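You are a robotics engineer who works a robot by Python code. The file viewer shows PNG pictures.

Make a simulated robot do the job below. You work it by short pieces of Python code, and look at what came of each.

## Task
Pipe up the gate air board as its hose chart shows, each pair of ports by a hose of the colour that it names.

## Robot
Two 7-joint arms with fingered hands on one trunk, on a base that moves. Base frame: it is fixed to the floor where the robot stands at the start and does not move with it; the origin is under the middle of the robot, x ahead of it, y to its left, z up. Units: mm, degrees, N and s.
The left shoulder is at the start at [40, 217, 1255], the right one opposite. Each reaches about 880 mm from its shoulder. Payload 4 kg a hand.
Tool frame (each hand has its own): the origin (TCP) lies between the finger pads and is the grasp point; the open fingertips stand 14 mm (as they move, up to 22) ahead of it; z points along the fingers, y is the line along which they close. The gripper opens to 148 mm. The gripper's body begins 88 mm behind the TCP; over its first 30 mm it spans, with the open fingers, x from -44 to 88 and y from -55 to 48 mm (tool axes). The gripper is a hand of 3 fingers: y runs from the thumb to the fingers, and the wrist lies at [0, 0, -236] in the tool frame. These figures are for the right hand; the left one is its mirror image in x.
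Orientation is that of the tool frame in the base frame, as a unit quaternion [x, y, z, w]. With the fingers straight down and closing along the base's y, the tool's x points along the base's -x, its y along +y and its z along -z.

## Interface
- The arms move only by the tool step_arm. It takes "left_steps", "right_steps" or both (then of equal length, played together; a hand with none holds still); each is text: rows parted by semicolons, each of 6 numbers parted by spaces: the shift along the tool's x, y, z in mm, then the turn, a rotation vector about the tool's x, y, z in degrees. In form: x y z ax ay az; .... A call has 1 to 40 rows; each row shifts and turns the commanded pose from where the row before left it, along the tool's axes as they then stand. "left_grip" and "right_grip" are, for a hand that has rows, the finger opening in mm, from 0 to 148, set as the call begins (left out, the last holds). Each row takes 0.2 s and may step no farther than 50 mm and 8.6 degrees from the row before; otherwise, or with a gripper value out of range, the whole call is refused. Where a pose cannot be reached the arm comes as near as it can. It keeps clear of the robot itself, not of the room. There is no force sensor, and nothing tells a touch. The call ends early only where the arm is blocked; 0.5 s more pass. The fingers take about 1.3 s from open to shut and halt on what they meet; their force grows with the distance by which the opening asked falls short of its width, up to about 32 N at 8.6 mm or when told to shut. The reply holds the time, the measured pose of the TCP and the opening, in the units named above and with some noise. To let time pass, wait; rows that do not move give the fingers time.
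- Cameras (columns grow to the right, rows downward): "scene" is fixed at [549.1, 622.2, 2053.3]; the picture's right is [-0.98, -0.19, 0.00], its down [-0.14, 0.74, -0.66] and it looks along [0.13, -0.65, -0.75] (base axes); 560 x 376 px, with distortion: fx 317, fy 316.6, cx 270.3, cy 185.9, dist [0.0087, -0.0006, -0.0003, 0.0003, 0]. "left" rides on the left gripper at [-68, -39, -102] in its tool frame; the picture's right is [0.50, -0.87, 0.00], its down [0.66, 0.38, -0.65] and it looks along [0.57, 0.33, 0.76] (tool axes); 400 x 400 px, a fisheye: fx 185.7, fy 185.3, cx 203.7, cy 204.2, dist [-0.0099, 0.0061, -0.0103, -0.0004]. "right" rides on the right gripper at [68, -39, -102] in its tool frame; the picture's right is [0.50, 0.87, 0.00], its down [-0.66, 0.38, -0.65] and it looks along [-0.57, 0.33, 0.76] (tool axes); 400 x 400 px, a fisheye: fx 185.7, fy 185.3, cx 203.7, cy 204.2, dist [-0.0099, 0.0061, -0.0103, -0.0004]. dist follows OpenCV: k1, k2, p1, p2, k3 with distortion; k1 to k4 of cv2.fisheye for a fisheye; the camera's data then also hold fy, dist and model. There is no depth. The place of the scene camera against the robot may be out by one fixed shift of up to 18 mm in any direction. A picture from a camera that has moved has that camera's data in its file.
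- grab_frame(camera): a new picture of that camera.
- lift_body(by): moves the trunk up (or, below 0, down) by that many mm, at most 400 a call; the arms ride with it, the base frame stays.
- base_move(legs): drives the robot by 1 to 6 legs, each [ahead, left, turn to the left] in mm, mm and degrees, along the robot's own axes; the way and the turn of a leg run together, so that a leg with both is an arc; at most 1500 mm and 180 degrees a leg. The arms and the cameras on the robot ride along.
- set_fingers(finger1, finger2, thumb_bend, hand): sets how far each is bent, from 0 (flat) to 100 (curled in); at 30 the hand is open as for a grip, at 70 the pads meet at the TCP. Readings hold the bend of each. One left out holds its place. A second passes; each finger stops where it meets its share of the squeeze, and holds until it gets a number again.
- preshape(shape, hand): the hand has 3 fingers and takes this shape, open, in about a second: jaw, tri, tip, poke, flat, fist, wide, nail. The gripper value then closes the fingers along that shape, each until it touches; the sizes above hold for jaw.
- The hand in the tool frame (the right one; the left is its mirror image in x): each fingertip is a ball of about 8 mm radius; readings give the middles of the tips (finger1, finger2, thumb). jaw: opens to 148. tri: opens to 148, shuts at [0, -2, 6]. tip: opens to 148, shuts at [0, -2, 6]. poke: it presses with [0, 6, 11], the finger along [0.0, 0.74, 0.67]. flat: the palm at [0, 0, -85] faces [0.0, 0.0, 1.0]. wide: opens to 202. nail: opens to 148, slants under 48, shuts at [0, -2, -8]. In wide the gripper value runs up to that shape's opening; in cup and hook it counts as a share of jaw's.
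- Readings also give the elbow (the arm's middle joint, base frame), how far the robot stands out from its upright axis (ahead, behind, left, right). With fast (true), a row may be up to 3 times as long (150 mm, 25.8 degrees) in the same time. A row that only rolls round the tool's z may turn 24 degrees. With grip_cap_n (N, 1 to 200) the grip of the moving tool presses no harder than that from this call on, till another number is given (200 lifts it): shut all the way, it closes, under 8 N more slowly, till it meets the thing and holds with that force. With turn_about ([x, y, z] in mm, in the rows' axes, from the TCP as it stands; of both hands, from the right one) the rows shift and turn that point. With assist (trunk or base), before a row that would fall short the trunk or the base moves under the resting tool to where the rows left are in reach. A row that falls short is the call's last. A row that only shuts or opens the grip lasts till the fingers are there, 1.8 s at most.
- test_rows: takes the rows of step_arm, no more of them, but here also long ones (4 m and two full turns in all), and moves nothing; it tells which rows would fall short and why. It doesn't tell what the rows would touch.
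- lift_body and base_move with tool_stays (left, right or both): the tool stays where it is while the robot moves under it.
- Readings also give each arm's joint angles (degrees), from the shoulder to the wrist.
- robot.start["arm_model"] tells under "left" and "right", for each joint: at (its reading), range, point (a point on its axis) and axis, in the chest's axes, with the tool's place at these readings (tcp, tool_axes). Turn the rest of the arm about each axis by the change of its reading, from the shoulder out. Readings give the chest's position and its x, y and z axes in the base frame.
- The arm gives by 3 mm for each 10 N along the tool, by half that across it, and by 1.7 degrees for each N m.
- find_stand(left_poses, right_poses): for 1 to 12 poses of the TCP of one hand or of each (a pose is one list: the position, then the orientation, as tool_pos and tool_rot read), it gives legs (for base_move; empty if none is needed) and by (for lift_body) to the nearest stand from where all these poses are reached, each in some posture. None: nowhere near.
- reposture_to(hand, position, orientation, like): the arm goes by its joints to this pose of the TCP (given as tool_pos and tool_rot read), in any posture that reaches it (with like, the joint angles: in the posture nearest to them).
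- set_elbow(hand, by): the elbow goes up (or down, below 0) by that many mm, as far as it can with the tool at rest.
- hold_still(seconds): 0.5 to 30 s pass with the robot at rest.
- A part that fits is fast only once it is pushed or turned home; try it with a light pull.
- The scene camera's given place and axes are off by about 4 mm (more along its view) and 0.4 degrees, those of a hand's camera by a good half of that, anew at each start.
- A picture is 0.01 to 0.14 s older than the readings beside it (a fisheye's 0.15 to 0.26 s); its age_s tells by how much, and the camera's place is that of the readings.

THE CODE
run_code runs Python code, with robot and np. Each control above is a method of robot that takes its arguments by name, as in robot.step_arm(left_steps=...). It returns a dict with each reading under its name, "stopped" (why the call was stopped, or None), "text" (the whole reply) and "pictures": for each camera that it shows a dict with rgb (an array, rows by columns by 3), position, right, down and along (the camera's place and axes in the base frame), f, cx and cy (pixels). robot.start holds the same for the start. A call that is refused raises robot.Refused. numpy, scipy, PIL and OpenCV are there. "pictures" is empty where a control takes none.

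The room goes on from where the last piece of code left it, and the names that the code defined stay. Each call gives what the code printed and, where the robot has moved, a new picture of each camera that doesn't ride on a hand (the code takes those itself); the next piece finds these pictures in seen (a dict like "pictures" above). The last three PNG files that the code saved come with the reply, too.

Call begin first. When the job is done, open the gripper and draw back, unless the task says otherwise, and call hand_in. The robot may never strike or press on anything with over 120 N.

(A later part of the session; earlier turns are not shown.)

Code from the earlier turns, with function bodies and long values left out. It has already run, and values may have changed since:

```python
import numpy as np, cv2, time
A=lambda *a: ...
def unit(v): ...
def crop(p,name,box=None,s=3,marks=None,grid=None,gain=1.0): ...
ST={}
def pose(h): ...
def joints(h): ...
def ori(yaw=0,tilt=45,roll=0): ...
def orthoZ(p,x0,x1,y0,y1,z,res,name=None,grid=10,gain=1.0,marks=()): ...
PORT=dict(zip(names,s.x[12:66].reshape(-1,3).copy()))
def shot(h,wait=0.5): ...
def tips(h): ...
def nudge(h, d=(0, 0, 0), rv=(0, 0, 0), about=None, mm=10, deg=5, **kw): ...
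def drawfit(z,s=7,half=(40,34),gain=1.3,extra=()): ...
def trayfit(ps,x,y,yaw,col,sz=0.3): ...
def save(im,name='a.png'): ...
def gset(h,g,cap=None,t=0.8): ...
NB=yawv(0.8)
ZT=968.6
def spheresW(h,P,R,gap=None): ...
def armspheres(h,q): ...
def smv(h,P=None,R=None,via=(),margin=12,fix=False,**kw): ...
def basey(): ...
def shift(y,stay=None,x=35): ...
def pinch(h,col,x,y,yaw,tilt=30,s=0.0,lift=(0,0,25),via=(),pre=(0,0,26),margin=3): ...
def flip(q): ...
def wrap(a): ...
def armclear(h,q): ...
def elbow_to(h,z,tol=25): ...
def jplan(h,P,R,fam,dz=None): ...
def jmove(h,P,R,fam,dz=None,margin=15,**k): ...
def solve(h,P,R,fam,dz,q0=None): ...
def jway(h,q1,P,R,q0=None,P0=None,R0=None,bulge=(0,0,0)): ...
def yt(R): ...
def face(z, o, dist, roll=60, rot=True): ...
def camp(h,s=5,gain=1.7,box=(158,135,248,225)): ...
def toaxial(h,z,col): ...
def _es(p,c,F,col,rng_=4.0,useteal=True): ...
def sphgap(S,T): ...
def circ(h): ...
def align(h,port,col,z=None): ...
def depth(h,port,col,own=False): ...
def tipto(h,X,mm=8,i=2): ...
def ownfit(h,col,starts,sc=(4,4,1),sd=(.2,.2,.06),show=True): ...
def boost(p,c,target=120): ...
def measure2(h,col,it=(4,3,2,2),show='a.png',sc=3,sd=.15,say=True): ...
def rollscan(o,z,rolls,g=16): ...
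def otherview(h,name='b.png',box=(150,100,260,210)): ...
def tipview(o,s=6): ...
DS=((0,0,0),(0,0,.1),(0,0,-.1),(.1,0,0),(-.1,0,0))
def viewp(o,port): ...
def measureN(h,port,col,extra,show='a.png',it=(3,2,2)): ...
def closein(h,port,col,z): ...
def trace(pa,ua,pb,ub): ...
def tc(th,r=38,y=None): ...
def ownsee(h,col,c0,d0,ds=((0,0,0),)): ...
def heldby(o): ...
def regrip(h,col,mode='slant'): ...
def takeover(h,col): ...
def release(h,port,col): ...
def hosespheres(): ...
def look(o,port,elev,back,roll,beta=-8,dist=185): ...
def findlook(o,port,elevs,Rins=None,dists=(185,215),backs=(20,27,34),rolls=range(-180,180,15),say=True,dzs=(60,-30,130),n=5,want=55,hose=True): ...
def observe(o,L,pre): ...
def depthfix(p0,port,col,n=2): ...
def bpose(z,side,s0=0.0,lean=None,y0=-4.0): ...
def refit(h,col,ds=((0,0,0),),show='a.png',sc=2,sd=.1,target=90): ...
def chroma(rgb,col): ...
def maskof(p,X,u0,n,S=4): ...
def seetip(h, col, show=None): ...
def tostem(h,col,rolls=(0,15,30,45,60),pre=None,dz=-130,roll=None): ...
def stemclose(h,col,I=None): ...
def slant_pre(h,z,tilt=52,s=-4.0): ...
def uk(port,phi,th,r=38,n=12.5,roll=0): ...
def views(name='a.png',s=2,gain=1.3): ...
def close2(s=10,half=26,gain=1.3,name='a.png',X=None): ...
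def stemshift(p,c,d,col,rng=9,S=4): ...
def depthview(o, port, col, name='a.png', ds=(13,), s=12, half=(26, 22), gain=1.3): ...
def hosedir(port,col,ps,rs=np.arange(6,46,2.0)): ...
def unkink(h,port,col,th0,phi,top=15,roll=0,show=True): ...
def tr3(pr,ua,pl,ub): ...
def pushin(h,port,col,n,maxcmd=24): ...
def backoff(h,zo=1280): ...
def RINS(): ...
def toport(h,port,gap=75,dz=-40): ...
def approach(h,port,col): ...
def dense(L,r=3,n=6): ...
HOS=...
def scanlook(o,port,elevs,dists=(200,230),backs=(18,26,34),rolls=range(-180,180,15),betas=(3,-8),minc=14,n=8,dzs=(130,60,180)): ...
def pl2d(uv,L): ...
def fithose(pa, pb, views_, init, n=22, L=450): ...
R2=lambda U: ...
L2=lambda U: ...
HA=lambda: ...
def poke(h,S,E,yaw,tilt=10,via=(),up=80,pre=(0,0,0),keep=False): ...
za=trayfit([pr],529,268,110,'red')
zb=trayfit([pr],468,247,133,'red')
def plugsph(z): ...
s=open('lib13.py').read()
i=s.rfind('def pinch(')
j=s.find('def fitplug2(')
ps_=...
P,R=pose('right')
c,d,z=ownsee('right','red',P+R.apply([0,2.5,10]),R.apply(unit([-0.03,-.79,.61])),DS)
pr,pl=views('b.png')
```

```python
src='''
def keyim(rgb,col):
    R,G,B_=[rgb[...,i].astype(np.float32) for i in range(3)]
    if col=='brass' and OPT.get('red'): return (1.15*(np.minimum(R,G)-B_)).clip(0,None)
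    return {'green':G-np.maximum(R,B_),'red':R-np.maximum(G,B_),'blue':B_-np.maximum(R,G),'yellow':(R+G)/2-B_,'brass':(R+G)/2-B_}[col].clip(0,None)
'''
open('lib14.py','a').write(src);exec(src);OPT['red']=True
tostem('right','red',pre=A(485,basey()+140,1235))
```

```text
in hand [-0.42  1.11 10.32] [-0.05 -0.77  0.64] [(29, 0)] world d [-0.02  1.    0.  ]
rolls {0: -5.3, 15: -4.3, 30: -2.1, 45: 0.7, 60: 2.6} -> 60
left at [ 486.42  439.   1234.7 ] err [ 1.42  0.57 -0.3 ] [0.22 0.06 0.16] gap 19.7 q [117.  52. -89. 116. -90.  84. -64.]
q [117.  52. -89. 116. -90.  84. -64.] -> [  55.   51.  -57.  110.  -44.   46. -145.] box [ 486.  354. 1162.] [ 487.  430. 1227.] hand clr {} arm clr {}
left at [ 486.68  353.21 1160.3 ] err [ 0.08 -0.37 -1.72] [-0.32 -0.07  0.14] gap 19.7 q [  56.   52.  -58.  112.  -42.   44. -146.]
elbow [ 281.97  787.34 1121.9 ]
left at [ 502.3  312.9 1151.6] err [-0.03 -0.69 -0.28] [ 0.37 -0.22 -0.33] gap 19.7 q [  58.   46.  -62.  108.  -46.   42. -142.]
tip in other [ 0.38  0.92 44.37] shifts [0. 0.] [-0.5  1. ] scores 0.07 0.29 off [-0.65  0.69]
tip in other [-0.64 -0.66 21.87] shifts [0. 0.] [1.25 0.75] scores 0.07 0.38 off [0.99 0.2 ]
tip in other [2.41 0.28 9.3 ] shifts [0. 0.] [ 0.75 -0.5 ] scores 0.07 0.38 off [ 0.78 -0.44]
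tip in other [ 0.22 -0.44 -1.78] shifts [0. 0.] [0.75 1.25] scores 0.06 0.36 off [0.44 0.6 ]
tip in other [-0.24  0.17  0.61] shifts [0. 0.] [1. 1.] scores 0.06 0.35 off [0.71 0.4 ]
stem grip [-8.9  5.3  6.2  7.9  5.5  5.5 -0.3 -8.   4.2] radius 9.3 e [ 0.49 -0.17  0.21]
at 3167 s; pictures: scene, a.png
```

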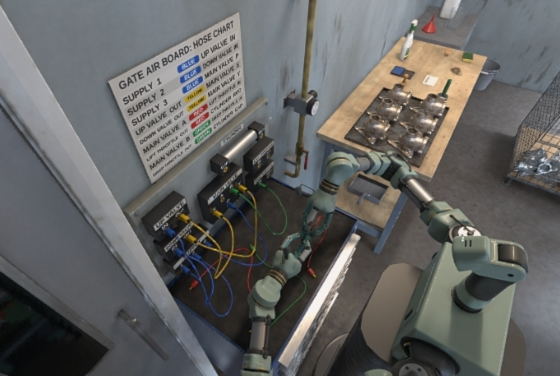

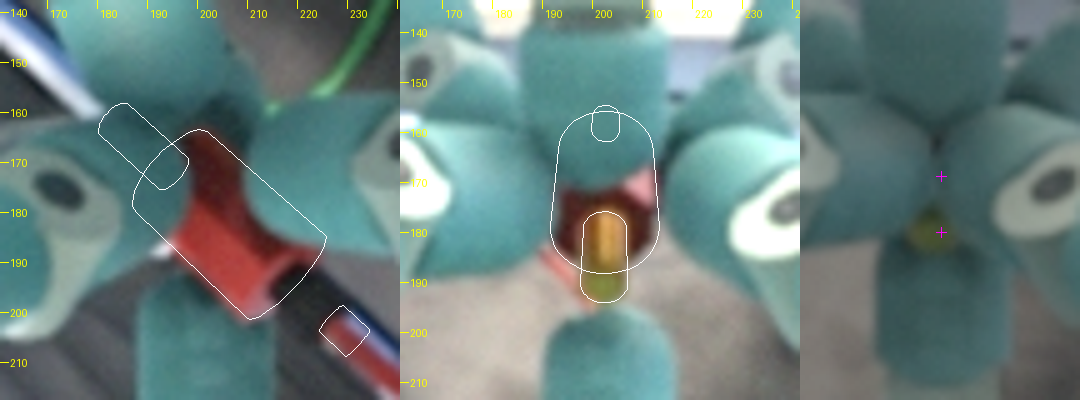

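```python
z=regrip('right','red','slant')
p=shot('right');crop(p,'b.png',(100,100,320,320),s=3,gain=1.4)
```

```text
own view: plug at [-0.67  1.58 10.63] [-0.04 -0.76  0.65] moved [0.12 0.46 0.11] size says -0.8 farther [(58, 0)] rms 0.45
right at [ 505.14  233.23 1160.3 ] err [1.71 0.71 1.09] [-0.15 -0.1  -0.16] gap 22.5 q [ 60.  42. -40. 110. -94.  82. -54.]
right at [ 503.55  228.08 1148.8 ] err [-0.11  0.23 -2.29] [-0.   -0.05 -0.14] gap 33.3 q [ 38.  37. -25. 106. -76.  72. -74.]
own view: plug at [-1.24 -0.54 13.15] [ 0.09 -0.04  1.  ] moved [-1.42 -1.34 -1.55] size says 3.4 farther [(29, 0)] rms 0.35
own view: plug at [ 0.42  1.89 10.13] [ 0.05 -0.04  1.  ] moved [-0.03  0.24  0.73] size says 2.4 farther [(34, 0)] rms 0.36
own view: plug at [ 0.8  -0.68  8.13] [ 0.06 -0.03  1.  ] moved [0.36 0.39 0.58] size says 2.7 farther [(21, 0)] rms 0.42
at 3179 s; pictures: scene, a.png, b.png
```

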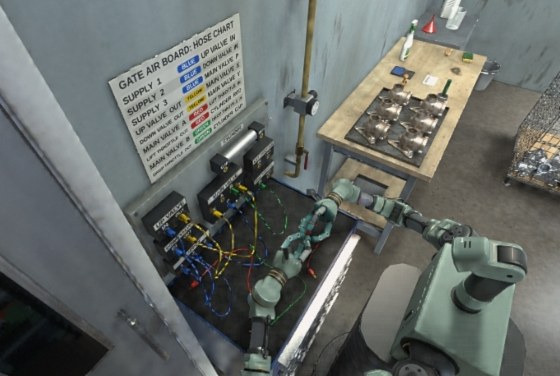

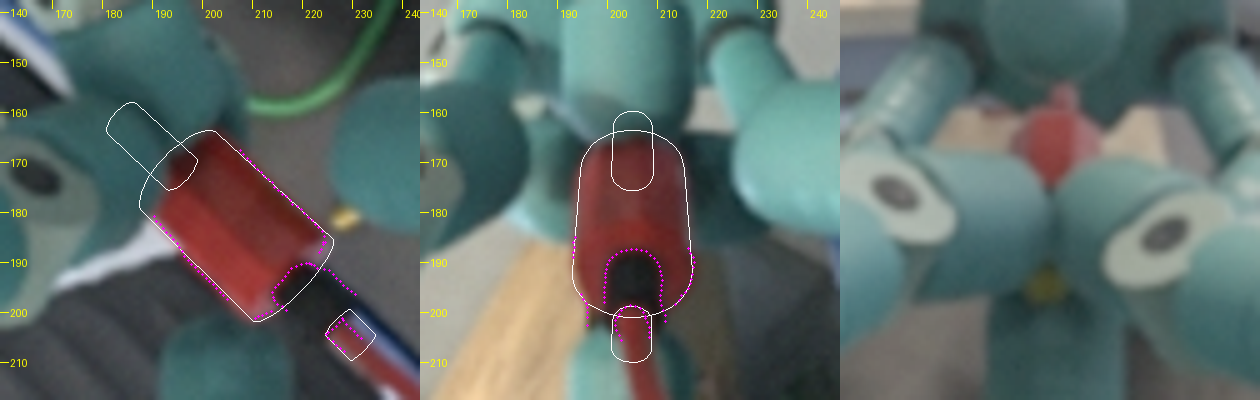

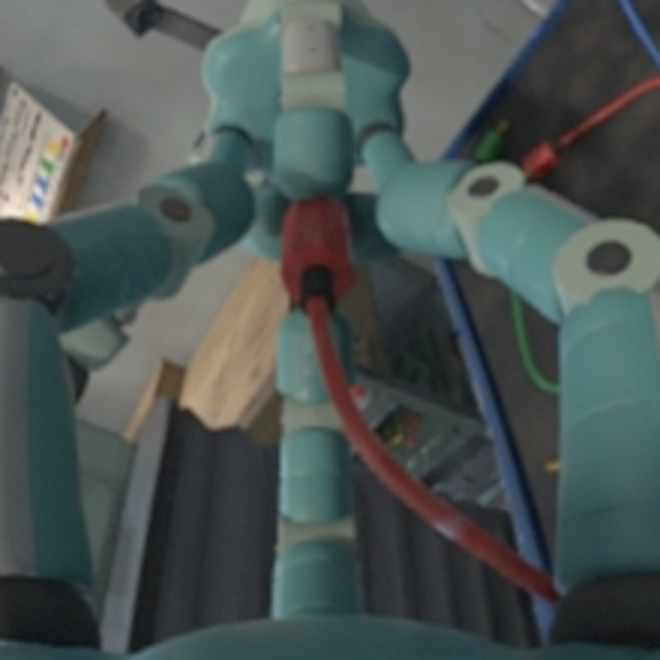

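```python
save(takeover('right','red'))
P,R=pose('left');smv('left',P+A(-15,70,130),R)
nudge('right',(0,-30,40),mm=20)
shift(240,stay='right')
toport('right','LI')
Ls=scanlook('left','LI',(55,62),n=6,dists=(200,215),backs=(20,27),minc=20)
p=shot('right');crop(p,'b.png',s=2,gain=1.3)
```

```text
closed [ 12.3   7.1   5.4 -11.    7.3   6.1   0.  -13.2   6.4] radius 13.5 [0.59 0.32]
left at [ 486.31  386.69 1279.8 ] err [ 0.82  4.14 -0.6 ] [ 0.05 -0.06 -0.06] gap 30.2 q [  70.   56.  -56.  111.  -41.   50. -133.]
base [ 29.16 240.22   0.  ] -22.9
q [  77.   53.  -83.  111.  -15.   35. -102.] -> [  82.   35.  -85.  120.   28. -102.  -62.] box [ 514.  121. 1192.] [ 680.  200. 1215.] hand clr {} arm clr {}
right at [ 679.3   122.37 1215.3 ] err [-0.69  1.76  0.  ] [-0.16  0.24 -0.27] gap 13.3 q [  77.   34.  -78.  121.   28. -103.  -67.]
elbow [ 386.59 -154.38 1186.8 ]
79 clear poses
(55, 20, 60, 3, 200) clr 33 dz 130 [ 112.   16. -102.   64.  -77.   62.  -90.] m 39 [ 705.  219. 1241.] [-57.  43.  60.]
(55, 20, 45, 3, 215) clr 32 dz 130 [112.  18. -96.  70. -85.  65. -68.] m 41 [ 685.  215. 1254.] [-56.  43.  46.]
(55, 20, 60, 3, 215) clr 40 dz 130 [112.  18. -98.  65. -80.  65. -90.] m 41 [ 700.  227. 1253.] [-57.  43.  60.]
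(62, 20, 60, 3, 215) clr 38 dz 130 [111.  13. -90.  62. -95.  79. -84.] m 36 [ 693.  217. 1265.] [-51.  37.  60.]
(62, 20, 75, 3, 215) clr 33 dz 130 [ 111.   12.  -92.   55.  -92.   80. -106.] m 35 [ 709.  227. 1266.] [-53.  37.  74.]
(55, 20, 45, -8, 200) clr 31 dz 130 [111.  14. -94.  61. -89.  83. -79.] m 37 [ 673.  224. 1243.] [-61.  32.  42.]
at 3199 s; pictures: scene, a.png, b.png
```

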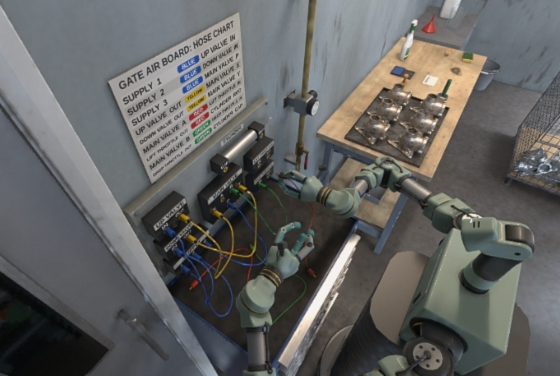

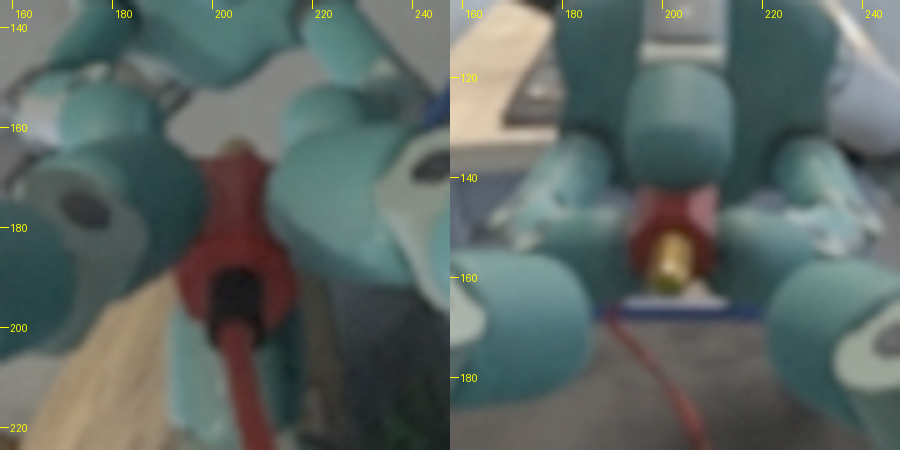

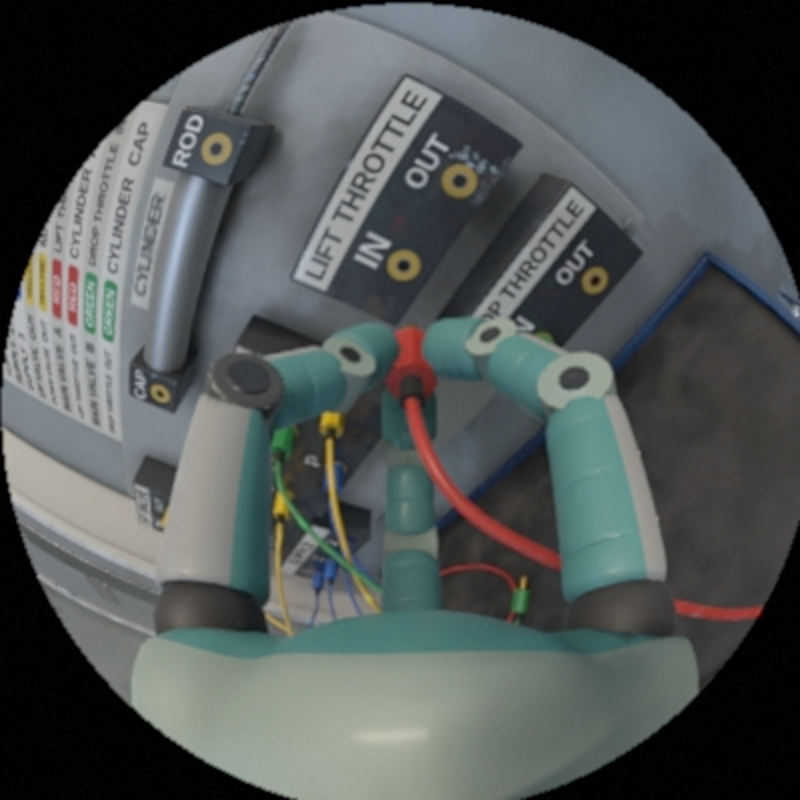

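```python
gset('left',19,t=0.5)
observe('left',Ls[3],A(600,270,1295))
z=approach('right','LI','red')
n=closein('right','LI','red',z)
```

```text
q [  70.   56.  -56.  111.  -41.   50. -132.] -> [ 112.   28.  -80.   89. -105.   88.  -71.] box [ 500.  270. 1283.] [ 600.  322. 1295.] hand clr {} arm clr {}
left at [ 600.11  268.57 1292.8 ] err [ 0.11 -1.43 -2.2 ] [-0.01  0.18 -0.04] gap 18.3 q [122.  29. -96.  91. -90.  74. -68.]
elbow [ 354.37  610.89 1427.2 ]
left at [ 695.33  218.12 1270.3 ] err [2.22 1.52 5.25] [-0.07  0.    0.22] gap 18.3
left at [ 695.33  218.12 1270.3 ] err [2.22 1.52 5.25] [-0.07  0.    0.22] gap 18.3 q [115.  14. -97.  63. -88.  74. -83.]
right at [ 723.6   120.11 1215.5 ] err [ 1.62 -1.08  0.2 ] [-0.08 -0.38  0.24] gap 13.5 q [ 79.  33. -81. 111.  23. -91. -70.]
tip-port [-30.2   -3.2    0.88] d [1.   0.01 0.01] [(27, 1), (21, 20)] rms 0.69 ring 72 72 held tip [ 1.22 -1.41 33.4 ] [ 0.01 -0.04  1.  ] px [204.24 163.8 ]
tip-port [-32.64   1.68  -0.79] d [1.   0.02 0.01] [(30, 8), (18, 24)] rms 0.69 ring 72 72 held tip [ 1.08 -1.18 33.32] [-0.   -0.03  1.  ] px [204.4 164.1]
near [-10.68  -0.9    1.16] own [-10.48  -0.37   0.74] ringn 42 72 [(15, 21)] miss [0.6, 0.4] tcp [-44.49   0.95   0.3 ]
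near [-9.56  1.02 -0.01] own [-9.18  1.58 -0.44] ringn 45 68 [(14, 21)] miss [0.5, 0.3] tcp [-42.89   2.59  -0.4 ]
near [-9.58 -0.7  -0.51] own [-9.36 -0.19 -0.91] ringn 44 72 [(16, 21)] miss [0.5, 0.4] tcp [-43.51   0.93  -1.1 ]
near [-9.35  0.19  1.08] own [-8.79  0.74  0.67] ringn 40 65 [(16, 21)] miss [0.4, 0.3] tcp [-42.94   0.08   0.1 ]
near [-10.13   0.39   0.11] own [-10.05   0.78  -0.2 ] ringn 42 72 [(14, 21)] miss [0.5, 0.3] tcp [-43.38   1.41  -1.5 ]
near [-10.14   0.4    0.13] own [-10.04   0.8   -0.2 ] ringn 43 72 [(16, 21)] miss [0.5, 0.3] tcp [-43.29   1.45  -1.5 ]
near [-2.28 -0.81 -0.41] own [-2.8  -0.45 -0.77] ringn 36 56 [(16, 6)] miss [0.9, 0.6] tcp [-37.08   0.56  -2.  ]
near [-1.87  0.25  0.1 ] own [-2.28  0.73 -0.35] ringn 35 55 [(17, 5)] miss [0.9, 0.6] tcp [-35.63   0.73  -0.2 ]
at 3220 s; pictures: scene, c.png, a.png
```

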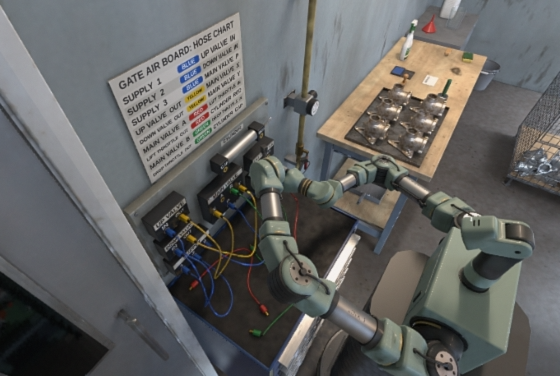

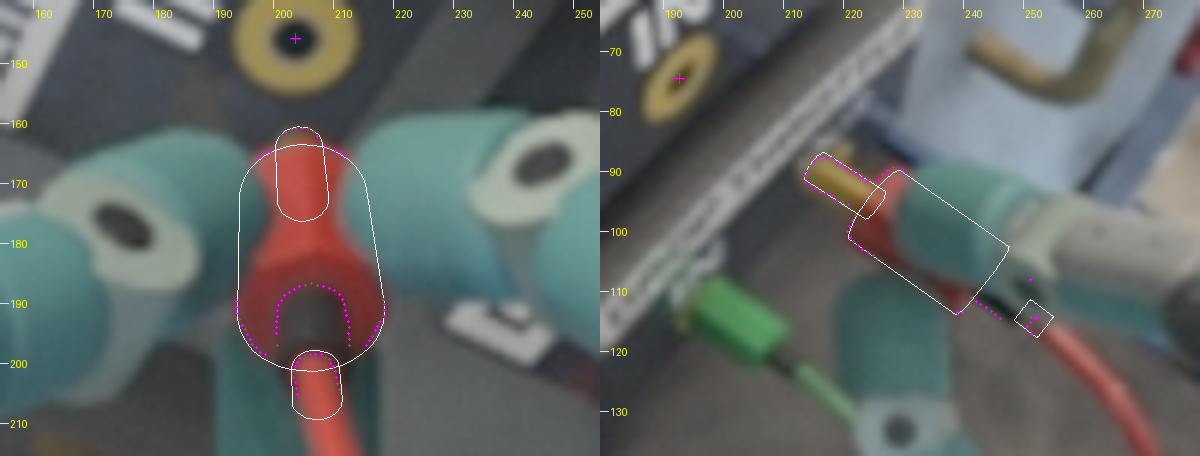

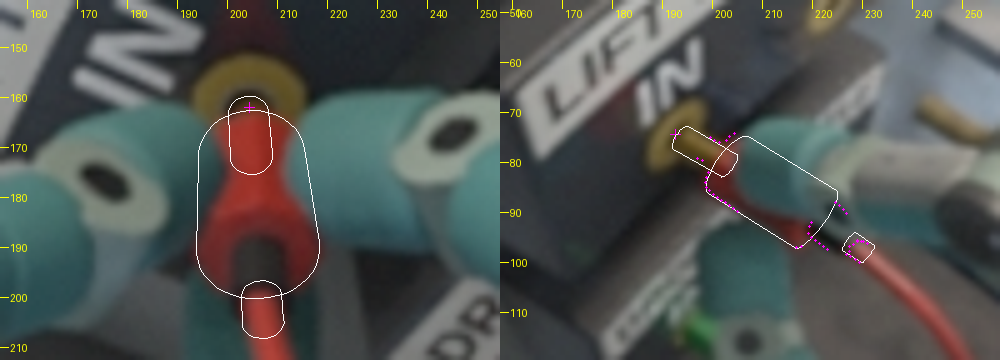

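```python
ok=pushin('right','LI','red',n)
if ok:
    release('right','LI','red')
    d1,i1=depthview('left','LI','red',None);d2,i2=depthview('left','DRI','green',None)
    save(np.hstack([i1,i2]),'b.png')
    pr,pl=views('c.png')
```

```text
cmd 3.6 seen [2.43 0.11 0.16] own 2.4
  cmd 6.6 seen [ 3.77  0.63 -0.15] own 3.9
  cmd 9.6 seen [ 6.27  0.43 -0.2 ] own 6.9
  cmd 12.6 seen [ 6.99  0.12 -0.  ] own 8.3
  cmd 15.6 seen [8.02 0.21 0.46] own 9.6
  cmd 17.6 seen [13.1   0.62  0.22] own 13.6
  cmd 19.6 seen [12.97  0.49  0.18] own 13.7
  cmd 10.7 seen [13.05  0.21 -0.1 ] own 13.1
  cmd 21.3 seen [13.24  0.37  0.61] own 14.3
HELD THE PULL
seated LI depth/lateral [12.39 -0.14  0.97] [1.   0.   0.04] [(58, 4), (54, 0)] rms 0.40 single view 13.2
LI depth [13.43 -0.29  0.45] n 51 regs 1
DRI depth [16.53 -1.75  0.06] n 24 regs 1
at 3247 s; pictures: scene, a.png, b.png, c.png
```

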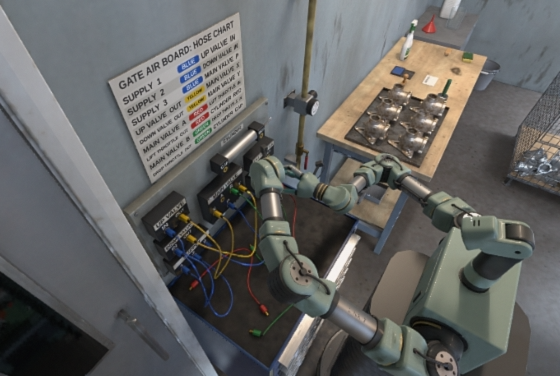

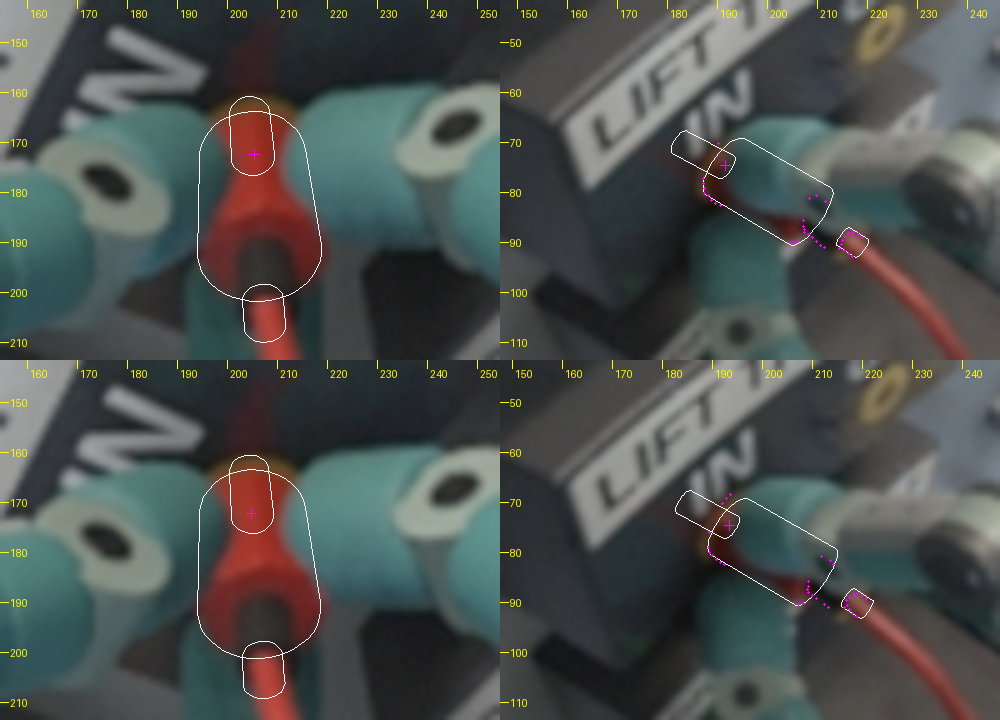

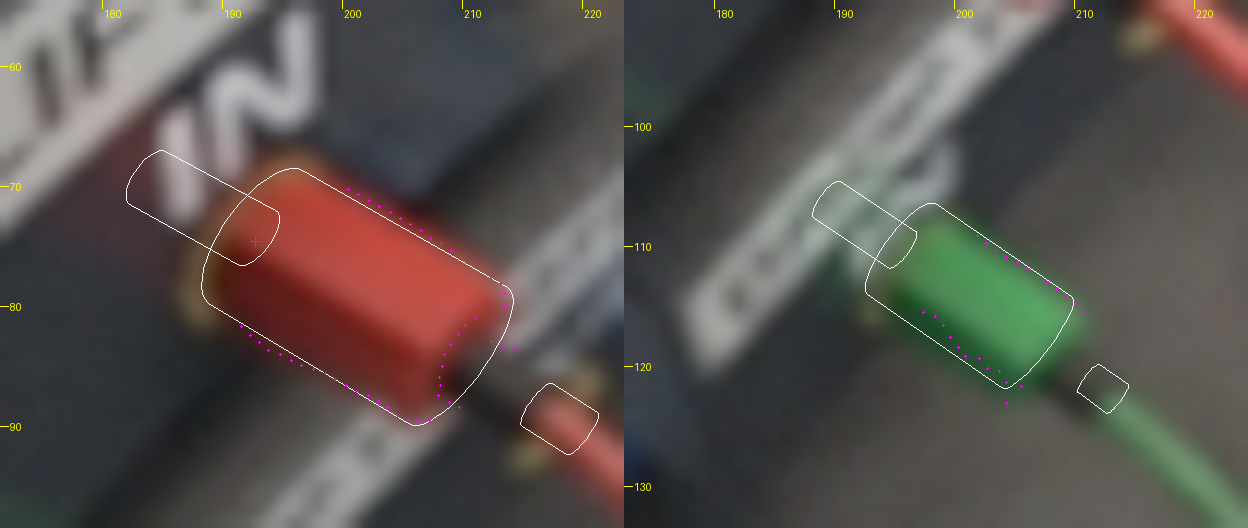

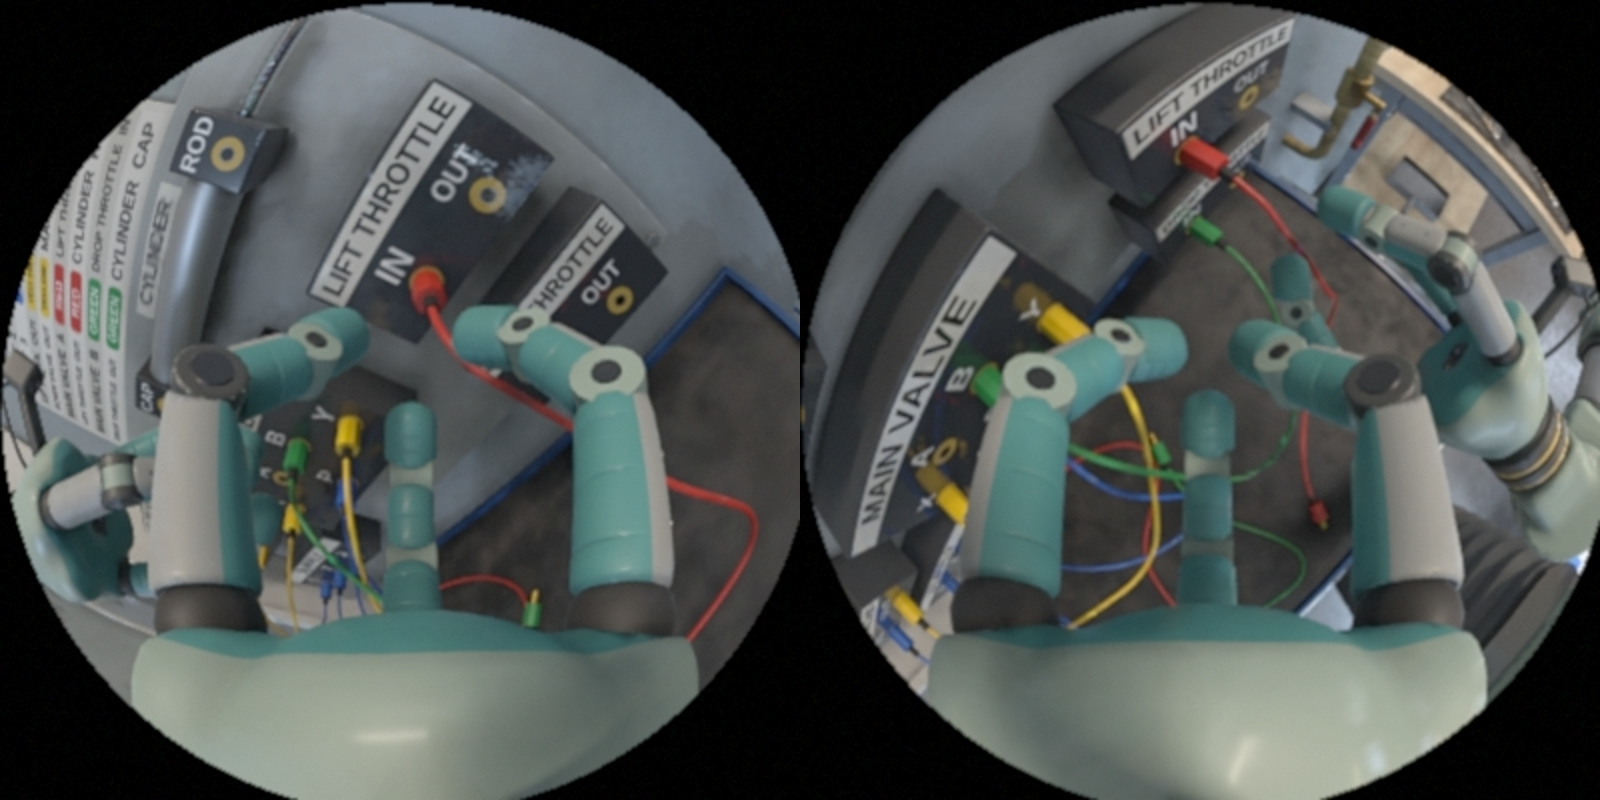

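```python
backoff('right',zo=1300)
shift(310)
gset('right',130,t=0.6)
jmove('right',A(460,260,1160),ori(110,25),1,20)
pr=shot('right');orthoZ(pr,400,660,40,340,ZT,0.35,'a.png',grid=20,gain=1.3)
pr,pl=views('b.png')
```

```text
left at [ 515.66  410.55 1295.  ] err [-4.34  0.33 -5.  ] [-0.12 -0.14 -0.03] gap 18.3
left at [ 515.66  410.55 1295.  ] err [-4.34  0.33 -5.  ] [-0.12 -0.14 -0.03] gap 18.3 q [128.  53. -96. 110. -88.  81. -75.]
q [  79.   34.  -75.  128.   36. -112.  -66.] -> [  93.   49.  -54.  113. -108.  107.  -30.] box [ 490.   90. 1253.] [ 642.  121. 1253.] hand clr {} arm clr {}
right at [ 491.7    89.49 1252.2 ] err [ 1.7  -0.74 -0.6 ] [ 0.22  0.14 -0.08] gap 40.4 q [ 144.   50. -125.  113.  -65.   61.  -32.]
elbow [ 239.15 -238.78 1449.1 ]
base [ 36.16 307.91   0.  ] -23.1
q [115.  55. -86. 114. -89.  84. -26.] -> [  92.   33.  -69.  107. -103.  108.  -66.] box [ 460.  180. 1160.] [ 490.  260. 1233.] hand clr {} arm clr {}
right at [ 461.45  260.36 1157.4 ] err [ 1.45  0.36 -2.6 ] [-0.08  0.09  0.15] gap 129.5 q [106.  35. -90. 107. -86.  89. -64.]
elbow [ 385.87  -88.49 1347.  ]
at 3267 s; pictures: scene, a.png, b.png
```

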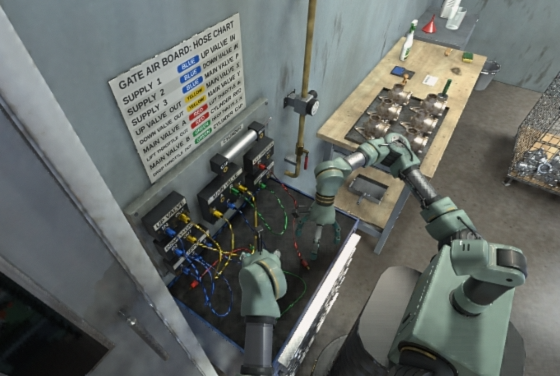

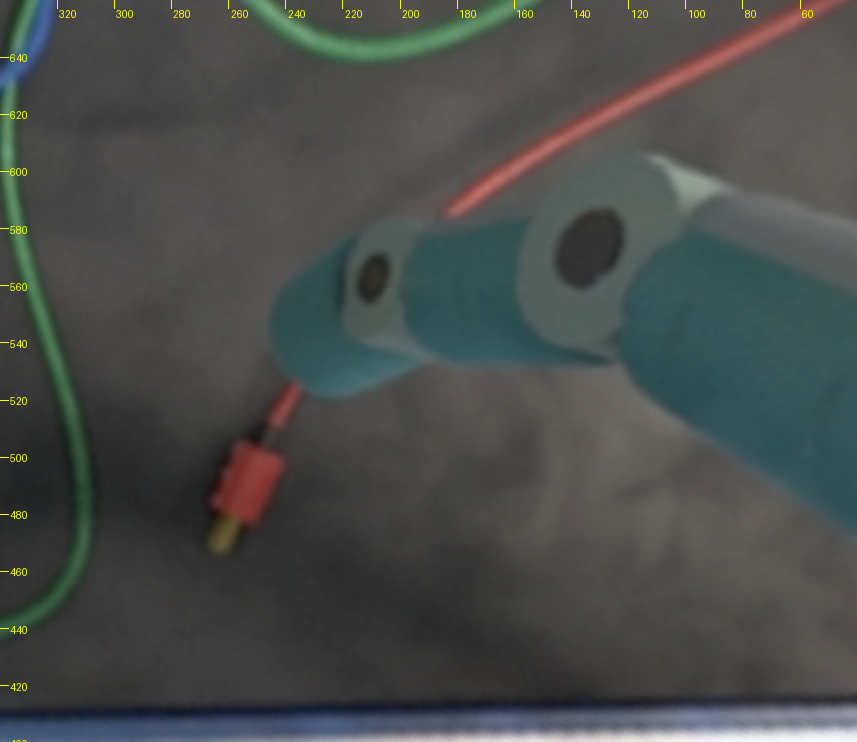

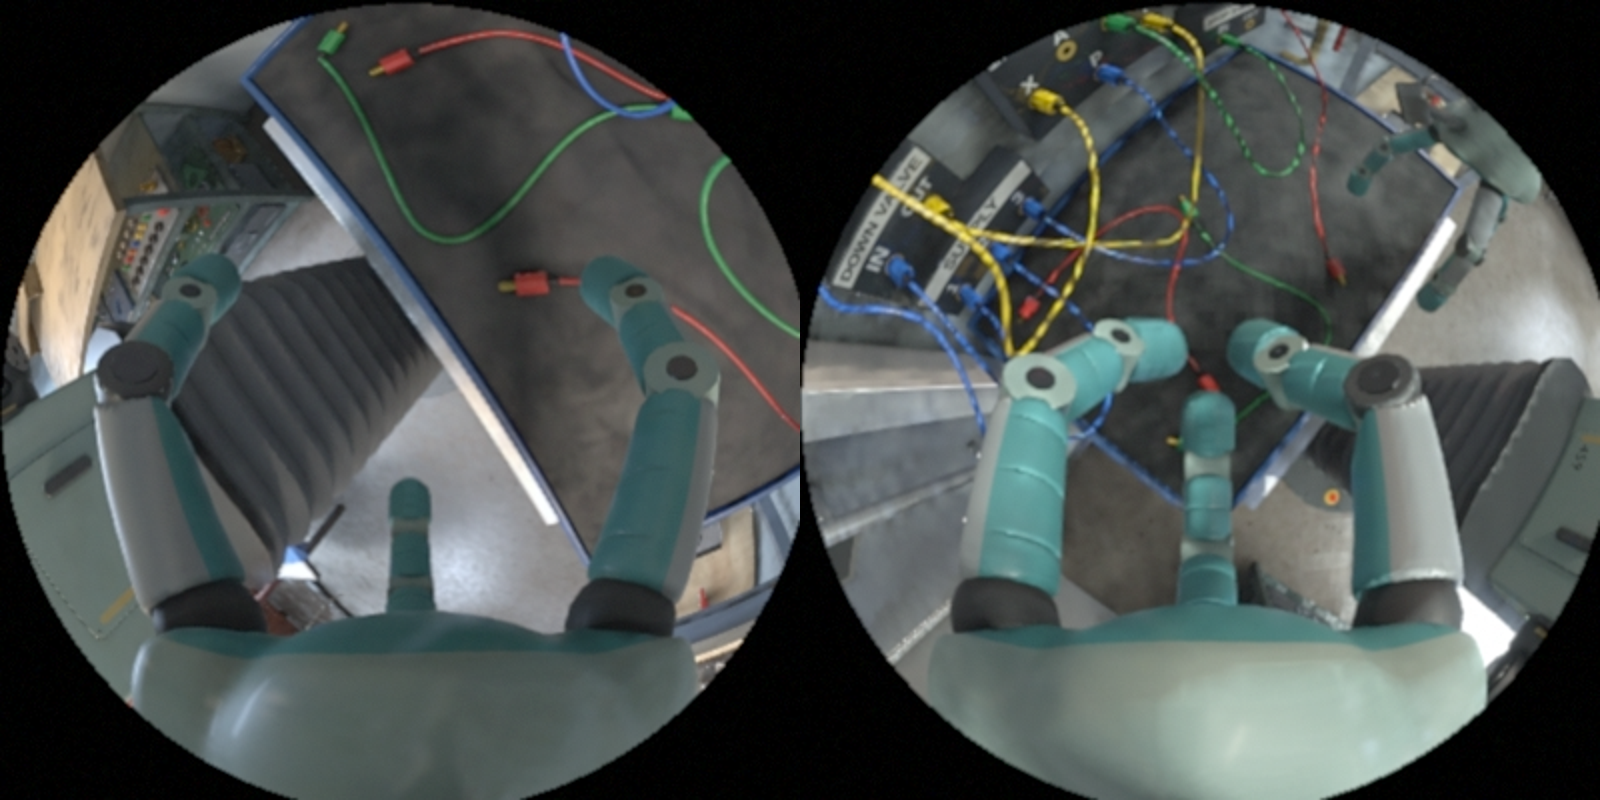

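```python
zt=trayfit([pr],490,253,157,'red');save(drawfit(zt))
for t in(32,36,40):
  for b in(0,-8,-15):
    OPT['sbias']=b;P,R=slant_pre('right',zt,t,-3);q,m,E=solve('right',P,R,1,-30,joints('right'))
    print(t,b,'loops %.0f'%sphgap(spheresW('right',P,R,28),HA()),'arm %.0f'%sphgap(armspheres('right',q),HA()),q.round(),round(m))
OPT['sbias']=0
```

```text
plug [491.37 253.45 968.63] yaw 155.8 [(37, 16)] rms 0.22
32 0 loops -0 arm 52 [  86.   21.  -97.   77.  -94.  105. -136.] 36
32 -8 loops 4 arm 52 [  86.   24.  -97.   81.  -91.   99. -126.] 46
32 -15 loops 8 arm 54 [  86.   27.  -97.   84.  -89.   94. -117.] 50
36 0 loops -8 arm 40 [  86.   20.  -99.   73.  -90.  107. -141.] 31
36 -8 loops -3 arm 39 [  86.   23.  -99.   77.  -86.  100. -130.] 42
36 -15 loops 3 arm 42 [  86.   26.  -99.   81.  -84.   94. -121.] 48
40 0 loops -15 arm 26 [  86.   19. -102.   68.  -85.  109. -146.] 26
40 -8 loops -9 arm 25 [  86.   23. -101.   73.  -81.  101. -135.] 37
40 -15 loops -2 arm 29 [  86.   26. -101.   77.  -78.   95. -126.] 46
at 3267 s; pictures: a.png
```

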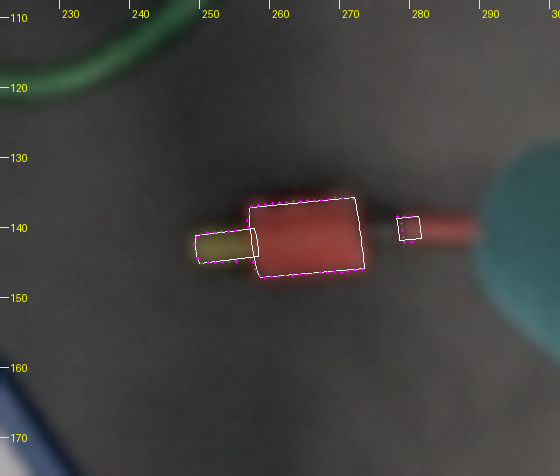

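```python
OPT['sbias']=-10
gset('right',44,cap=12,t=0.5)
P,R=slant_pre('right',zt,39,-3)
jmove('right',P+A(-35,0,80),R,1,-30)
elbow_to('right',1230)
z=pinch('right','red',491.4,253.5,155.8,tilt=39,s=-3,lift=(-10,0,25),pre=(-6,0,26))
OPT['sbias']=0
```

```text
q [106.  35. -90. 107. -86.  89. -64.] -> [  84.   29.  -83.   88.  -92.  111. -121.] box [ 457.  253. 1059.] [ 461.  259. 1141.] hand clr {} arm clr {}
right at [ 453.96  253.98 1060.3 ] err [-3.45  0.6   1.42] [-0.14 -0.14 -0.1 ] gap 44.2 q [  93.   30.  -96.   91.  -80.  100. -120.]
elbow [ 411.7   -57.44 1259.2 ]
right at [ 486.82  252.77 1007.3 ] err [ 0.38 -0.65  2.42] [-0.1   0.04 -0.05] gap 44.2 q [  84.   26.  -92.   80.  -88.  105. -128.]
plug [490.79 252.83 968.67] yaw 155.3 [(45, 28)] rms 0.68
down [-0.94 -0.83 -0.18] [ 15.8   9.4   7.  -16.    9.7   5.    0.3 -17.7   6.1]
closed [ 14.3   5.9   5.9 -12.7   5.5   6.   -0.6 -10.5   5.1] [66.0, 66.0, 67.0]
held [ 13.8   5.    5.8 -13.    5.6   5.7   0.2 -14.9   4.8] [1.31 5.39 7.38] [-0.18 -0.76  0.62]
at 3297 s; pictures: scene, a.png
```

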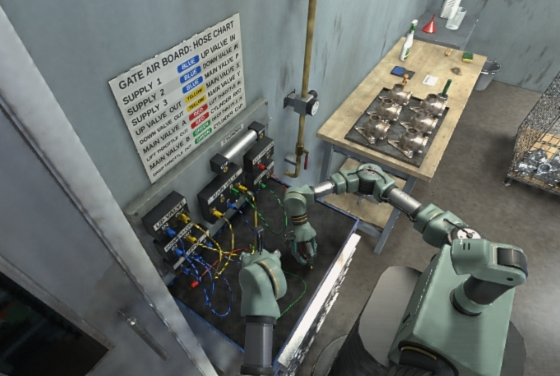

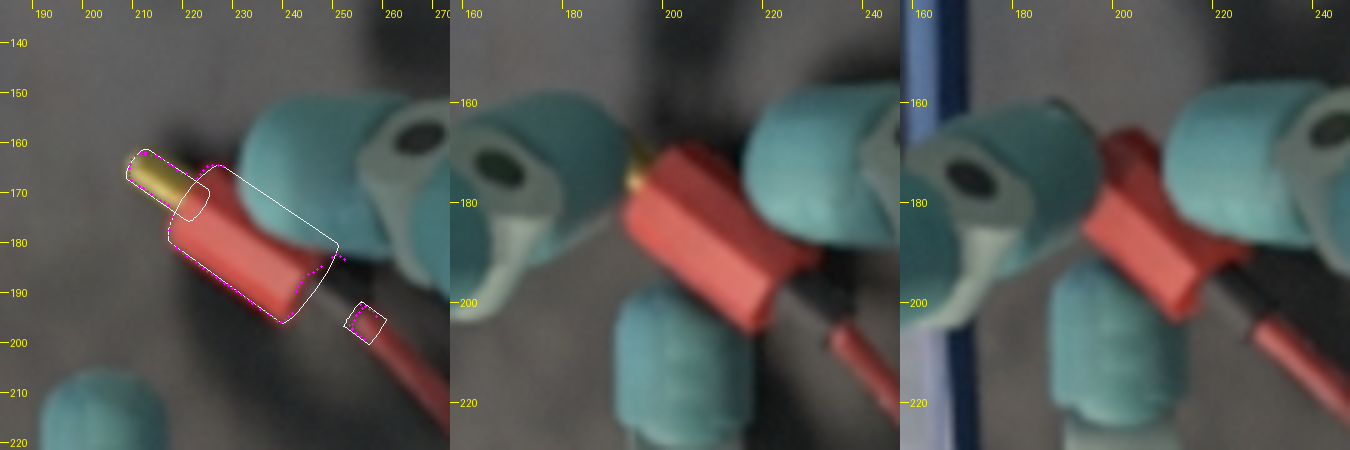

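```python
P,R=pose('left');smv('left',A(485,490,1280),R)
smv('right',A(475,255,1060),ori(130,38),mm=15)
smv('right',A(505,265,1165),ori(86,38),via=[(A(490,260,1120),ori(105,38))],mm=20)
elbow_to('right',1230)
P,R=pose('right');print(P,tips('right').ravel())
c,d,z=ownsee('right','red',P+R.apply([0,3,9]),R.apply(unit([-0.05,-.79,.61])),DS);save(drawfit(z,7));print(d)
pr,pl=views('b.png')
```

```text
left at [ 484.98  489.88 1280.9 ] err [-0.02 -0.12  0.9 ] [-0.09 -0.27 -0.11] gap 18.3 q [129.  59. -96. 119. -89.  80. -70.]
right at [ 475.69  254.84 1058.  ] err [ 0.69 -0.16 -2.  ] [-0.01  0.23  0.03] gap 9.3 q [  85.   34.  -84.   94.  -87.   96. -102.]
right at [ 505.68  263.84 1166.5 ] err [ 0.68 -1.16  1.5 ] [ 0.5  -0.2   0.03] gap 9.3 q [ 92.  41. -74. 110. -96.  81. -40.]
[ 506.17  264.48 1166.6 ] [ 13.8   5.    5.8 -13.    5.6   5.7   0.2 -14.9   4.8]
own view: plug at [0.39 3.03 8.76] [-0.   -0.77  0.64] moved [-0.18  0.18  0.16] size says 0.2 farther [(30, 0)] rms 0.42
[ 0.06  1.   -0.02]
at 3304 s; pictures: scene, a.png, b.png
```

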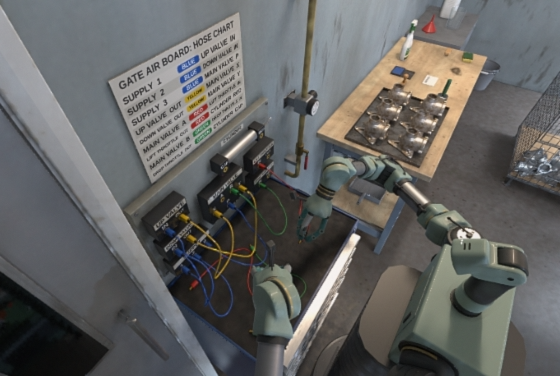

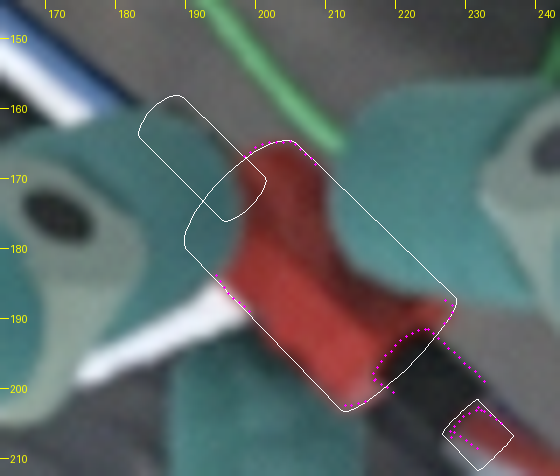

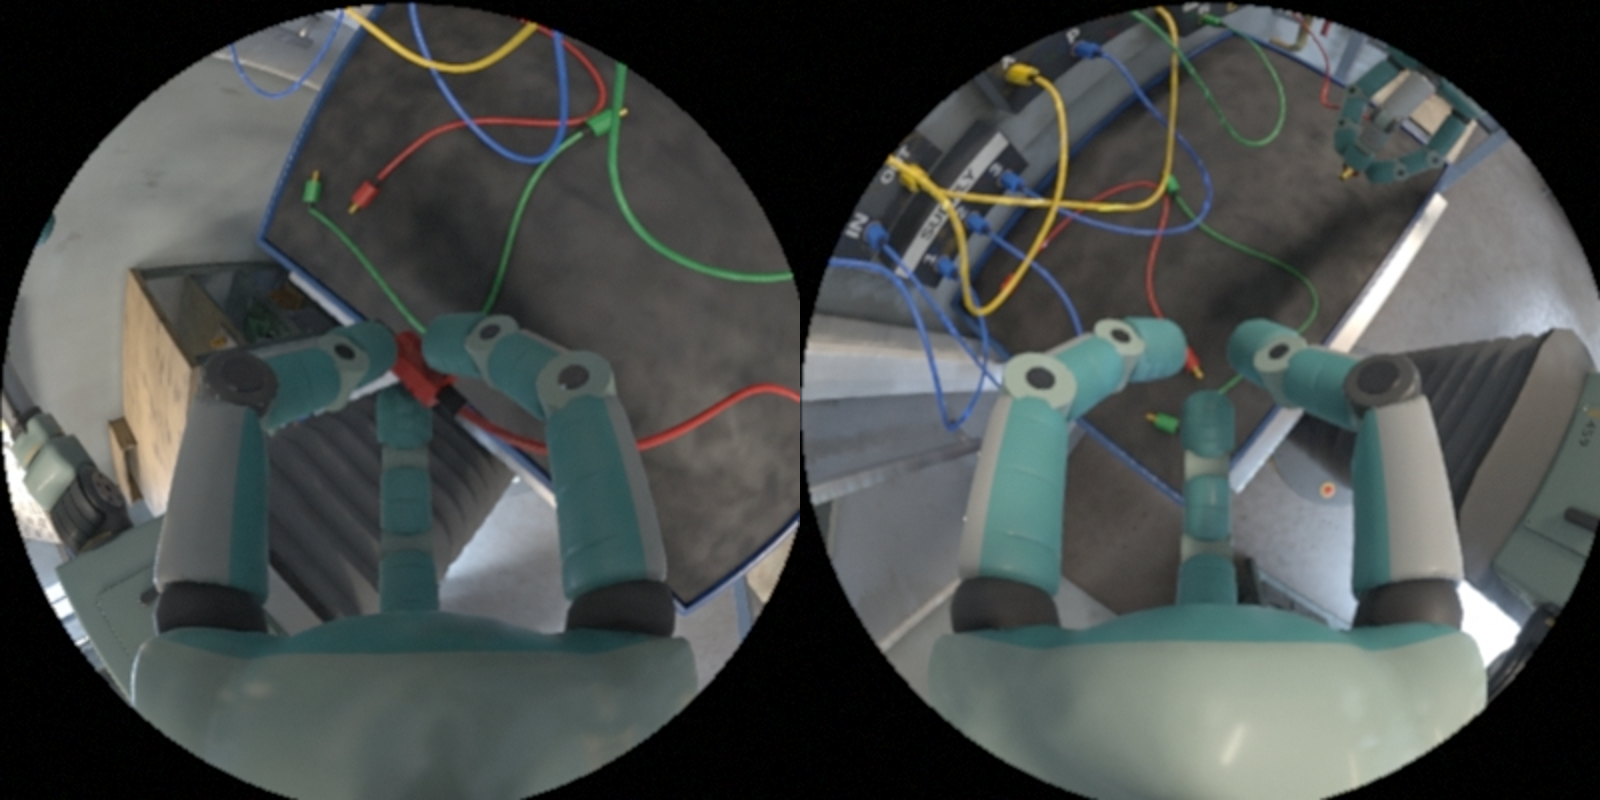

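```python
tostem('right','red',pre=A(485,basey()+150,1240))
```

```text
in hand [0.01 3.32 9.39] [ 0.01 -0.78  0.63] [(29, 0)] world d [ 0.07  1.   -0.01]
rolls {0: -9.0, 15: -8.1, 30: -5.6, 45: -2.2, 60: 1.4} -> 60
left at [ 487.18  457.73 1239.5 ] err [ 2.18  0.17 -0.5 ] [ 0.11 -0.11  0.05] gap 18.3 q [125.  56. -98. 124. -94.  72. -60.]
q [125.  56. -98. 124. -94.  72. -60.] -> [  56.   49.  -58.  102.  -43.   58. -154.] box [ 488.  378. 1166.] [ 499.  450. 1232.] hand clr {} arm clr {}
left at [ 497.93  378.41 1166.9 ] err [-0.96  0.28  1.15] [-0.16 -0.05 -0.2 ] gap 18.3 q [  63.   52.  -67.  104.  -33.   55. -159.]
elbow [ 300.58  797.97 1152.  ]
left at [ 511.37  334.56 1157.2 ] err [ 0.36 -3.69  0.95] [0.14 0.22 0.19] gap 18.3 q [  64.   46.  -69.  102.  -35.   49. -156.]
tip in other [ 2.25 -0.39 42.82] shifts [0. 0.] [ 0.75 -1.5 ] scores 0.09 0.34 off [ 0.98 -1.04]
tip in other [ 0.9  -1.65 24.89] shifts [0. 0.] [1.  0.5] scores 0.09 0.38 off [0.81 0.1 ]
tip in other [0.19 0.07 7.46] shifts [0. 0.] [1. 1.] scores 0.09 0.36 off [0.71 0.4 ]
tip in other [-1.01  0.78  1.62] shifts [0. 0.] [1.75 0.25] scores 0.09 0.33 off [ 1.53 -0.19]
tip in other [-0.25  0.47  1.04] shifts [0. 0.] [ 1.5  -0.25] scores 0.09 0.35 off [ 1.41 -0.44]
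stem grip [-8.5  5.8  5.   6.9  3.9  4.5 -0.3 -6.3  6.3] radius 8.3 e [ 0.98  0.13 -0.24]
at 3322 s; pictures: scene, a.png
```

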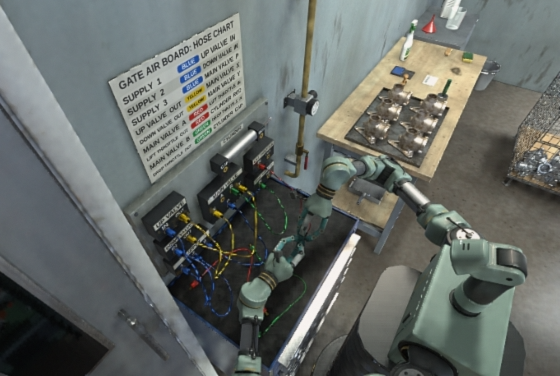

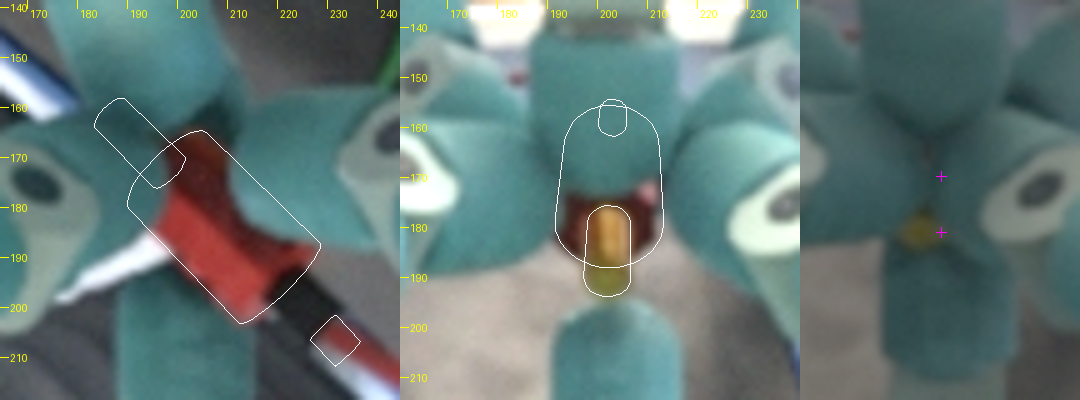

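```python
print(circ('left'),ST['left_finger_gap'])
z=regrip('right','red','slant')
p=shot('right');crop(p,'b.png',(100,100,320,320),s=3,gain=1.4)
for r in(0,10,20,30):
    OPT['roll']=r;print(r,{k:round(float(min(sphgap(spheresW('right',PORT['A']-NB*g,RINS(),12),v) for g in(21,40,67))),1) for k,v in HOS.items()})
OPT['roll']=0
```

```text
[-1.16  1.95] 1.9
own view: plug at [1.12 3.55 9.09] [ 0.05 -0.79  0.61] moved [-1.63 -1.46  0.34] size says -0.3 farther [(66, 0)] rms 0.39
right at [ 506.43  258.06 1164.3 ] err [-0.18  2.18  0.15] [ 0.18 -0.07  0.23] gap 22.5 q [  56.   38.  -34.  114. -105.   85.  -47.]
right at [ 504.69  249.69 1157.  ] err [-1.2  -1.5   1.32] [-0.32  0.22 -0.26] gap 33.2 q [ 32.  32. -17. 113. -88.  69. -63.]
own view: plug at [ 0.3   1.77 14.96] [ 0.04 -0.12  0.99] moved [ 0.07 -0.29 -1.  ] size says 2.2 farther [(26, 0)] rms 0.34
own view: plug at [-0.38 -1.16  9.59] [0.04 0.01 1.  ] moved [0.28 0.28 0.65] size says 3.0 farther [(18, 0)] rms 0.36
own view: plug at [ 0.8  -1.16  8.78] [ 0.04 -0.01  1.  ] moved [-0.65 -0.23  0.08] size says 3.0 farther [(19, 0)] rms 0.39
0 {'Y': 21.9, 'P': 25.6, 'X': -3.6, 'B': -4.9}
10 {'Y': 21.4, 'P': 17.9, 'X': 2.4, 'B': 0.8}
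20 {'Y': 22.7, 'P': 10.5, 'X': 10.1, 'B': 6.7}
30 {'Y': 24.0, 'P': 4.4, 'X': 16.9, 'B': 13.2}
at 3333 s; pictures: scene, a.png, b.png
```

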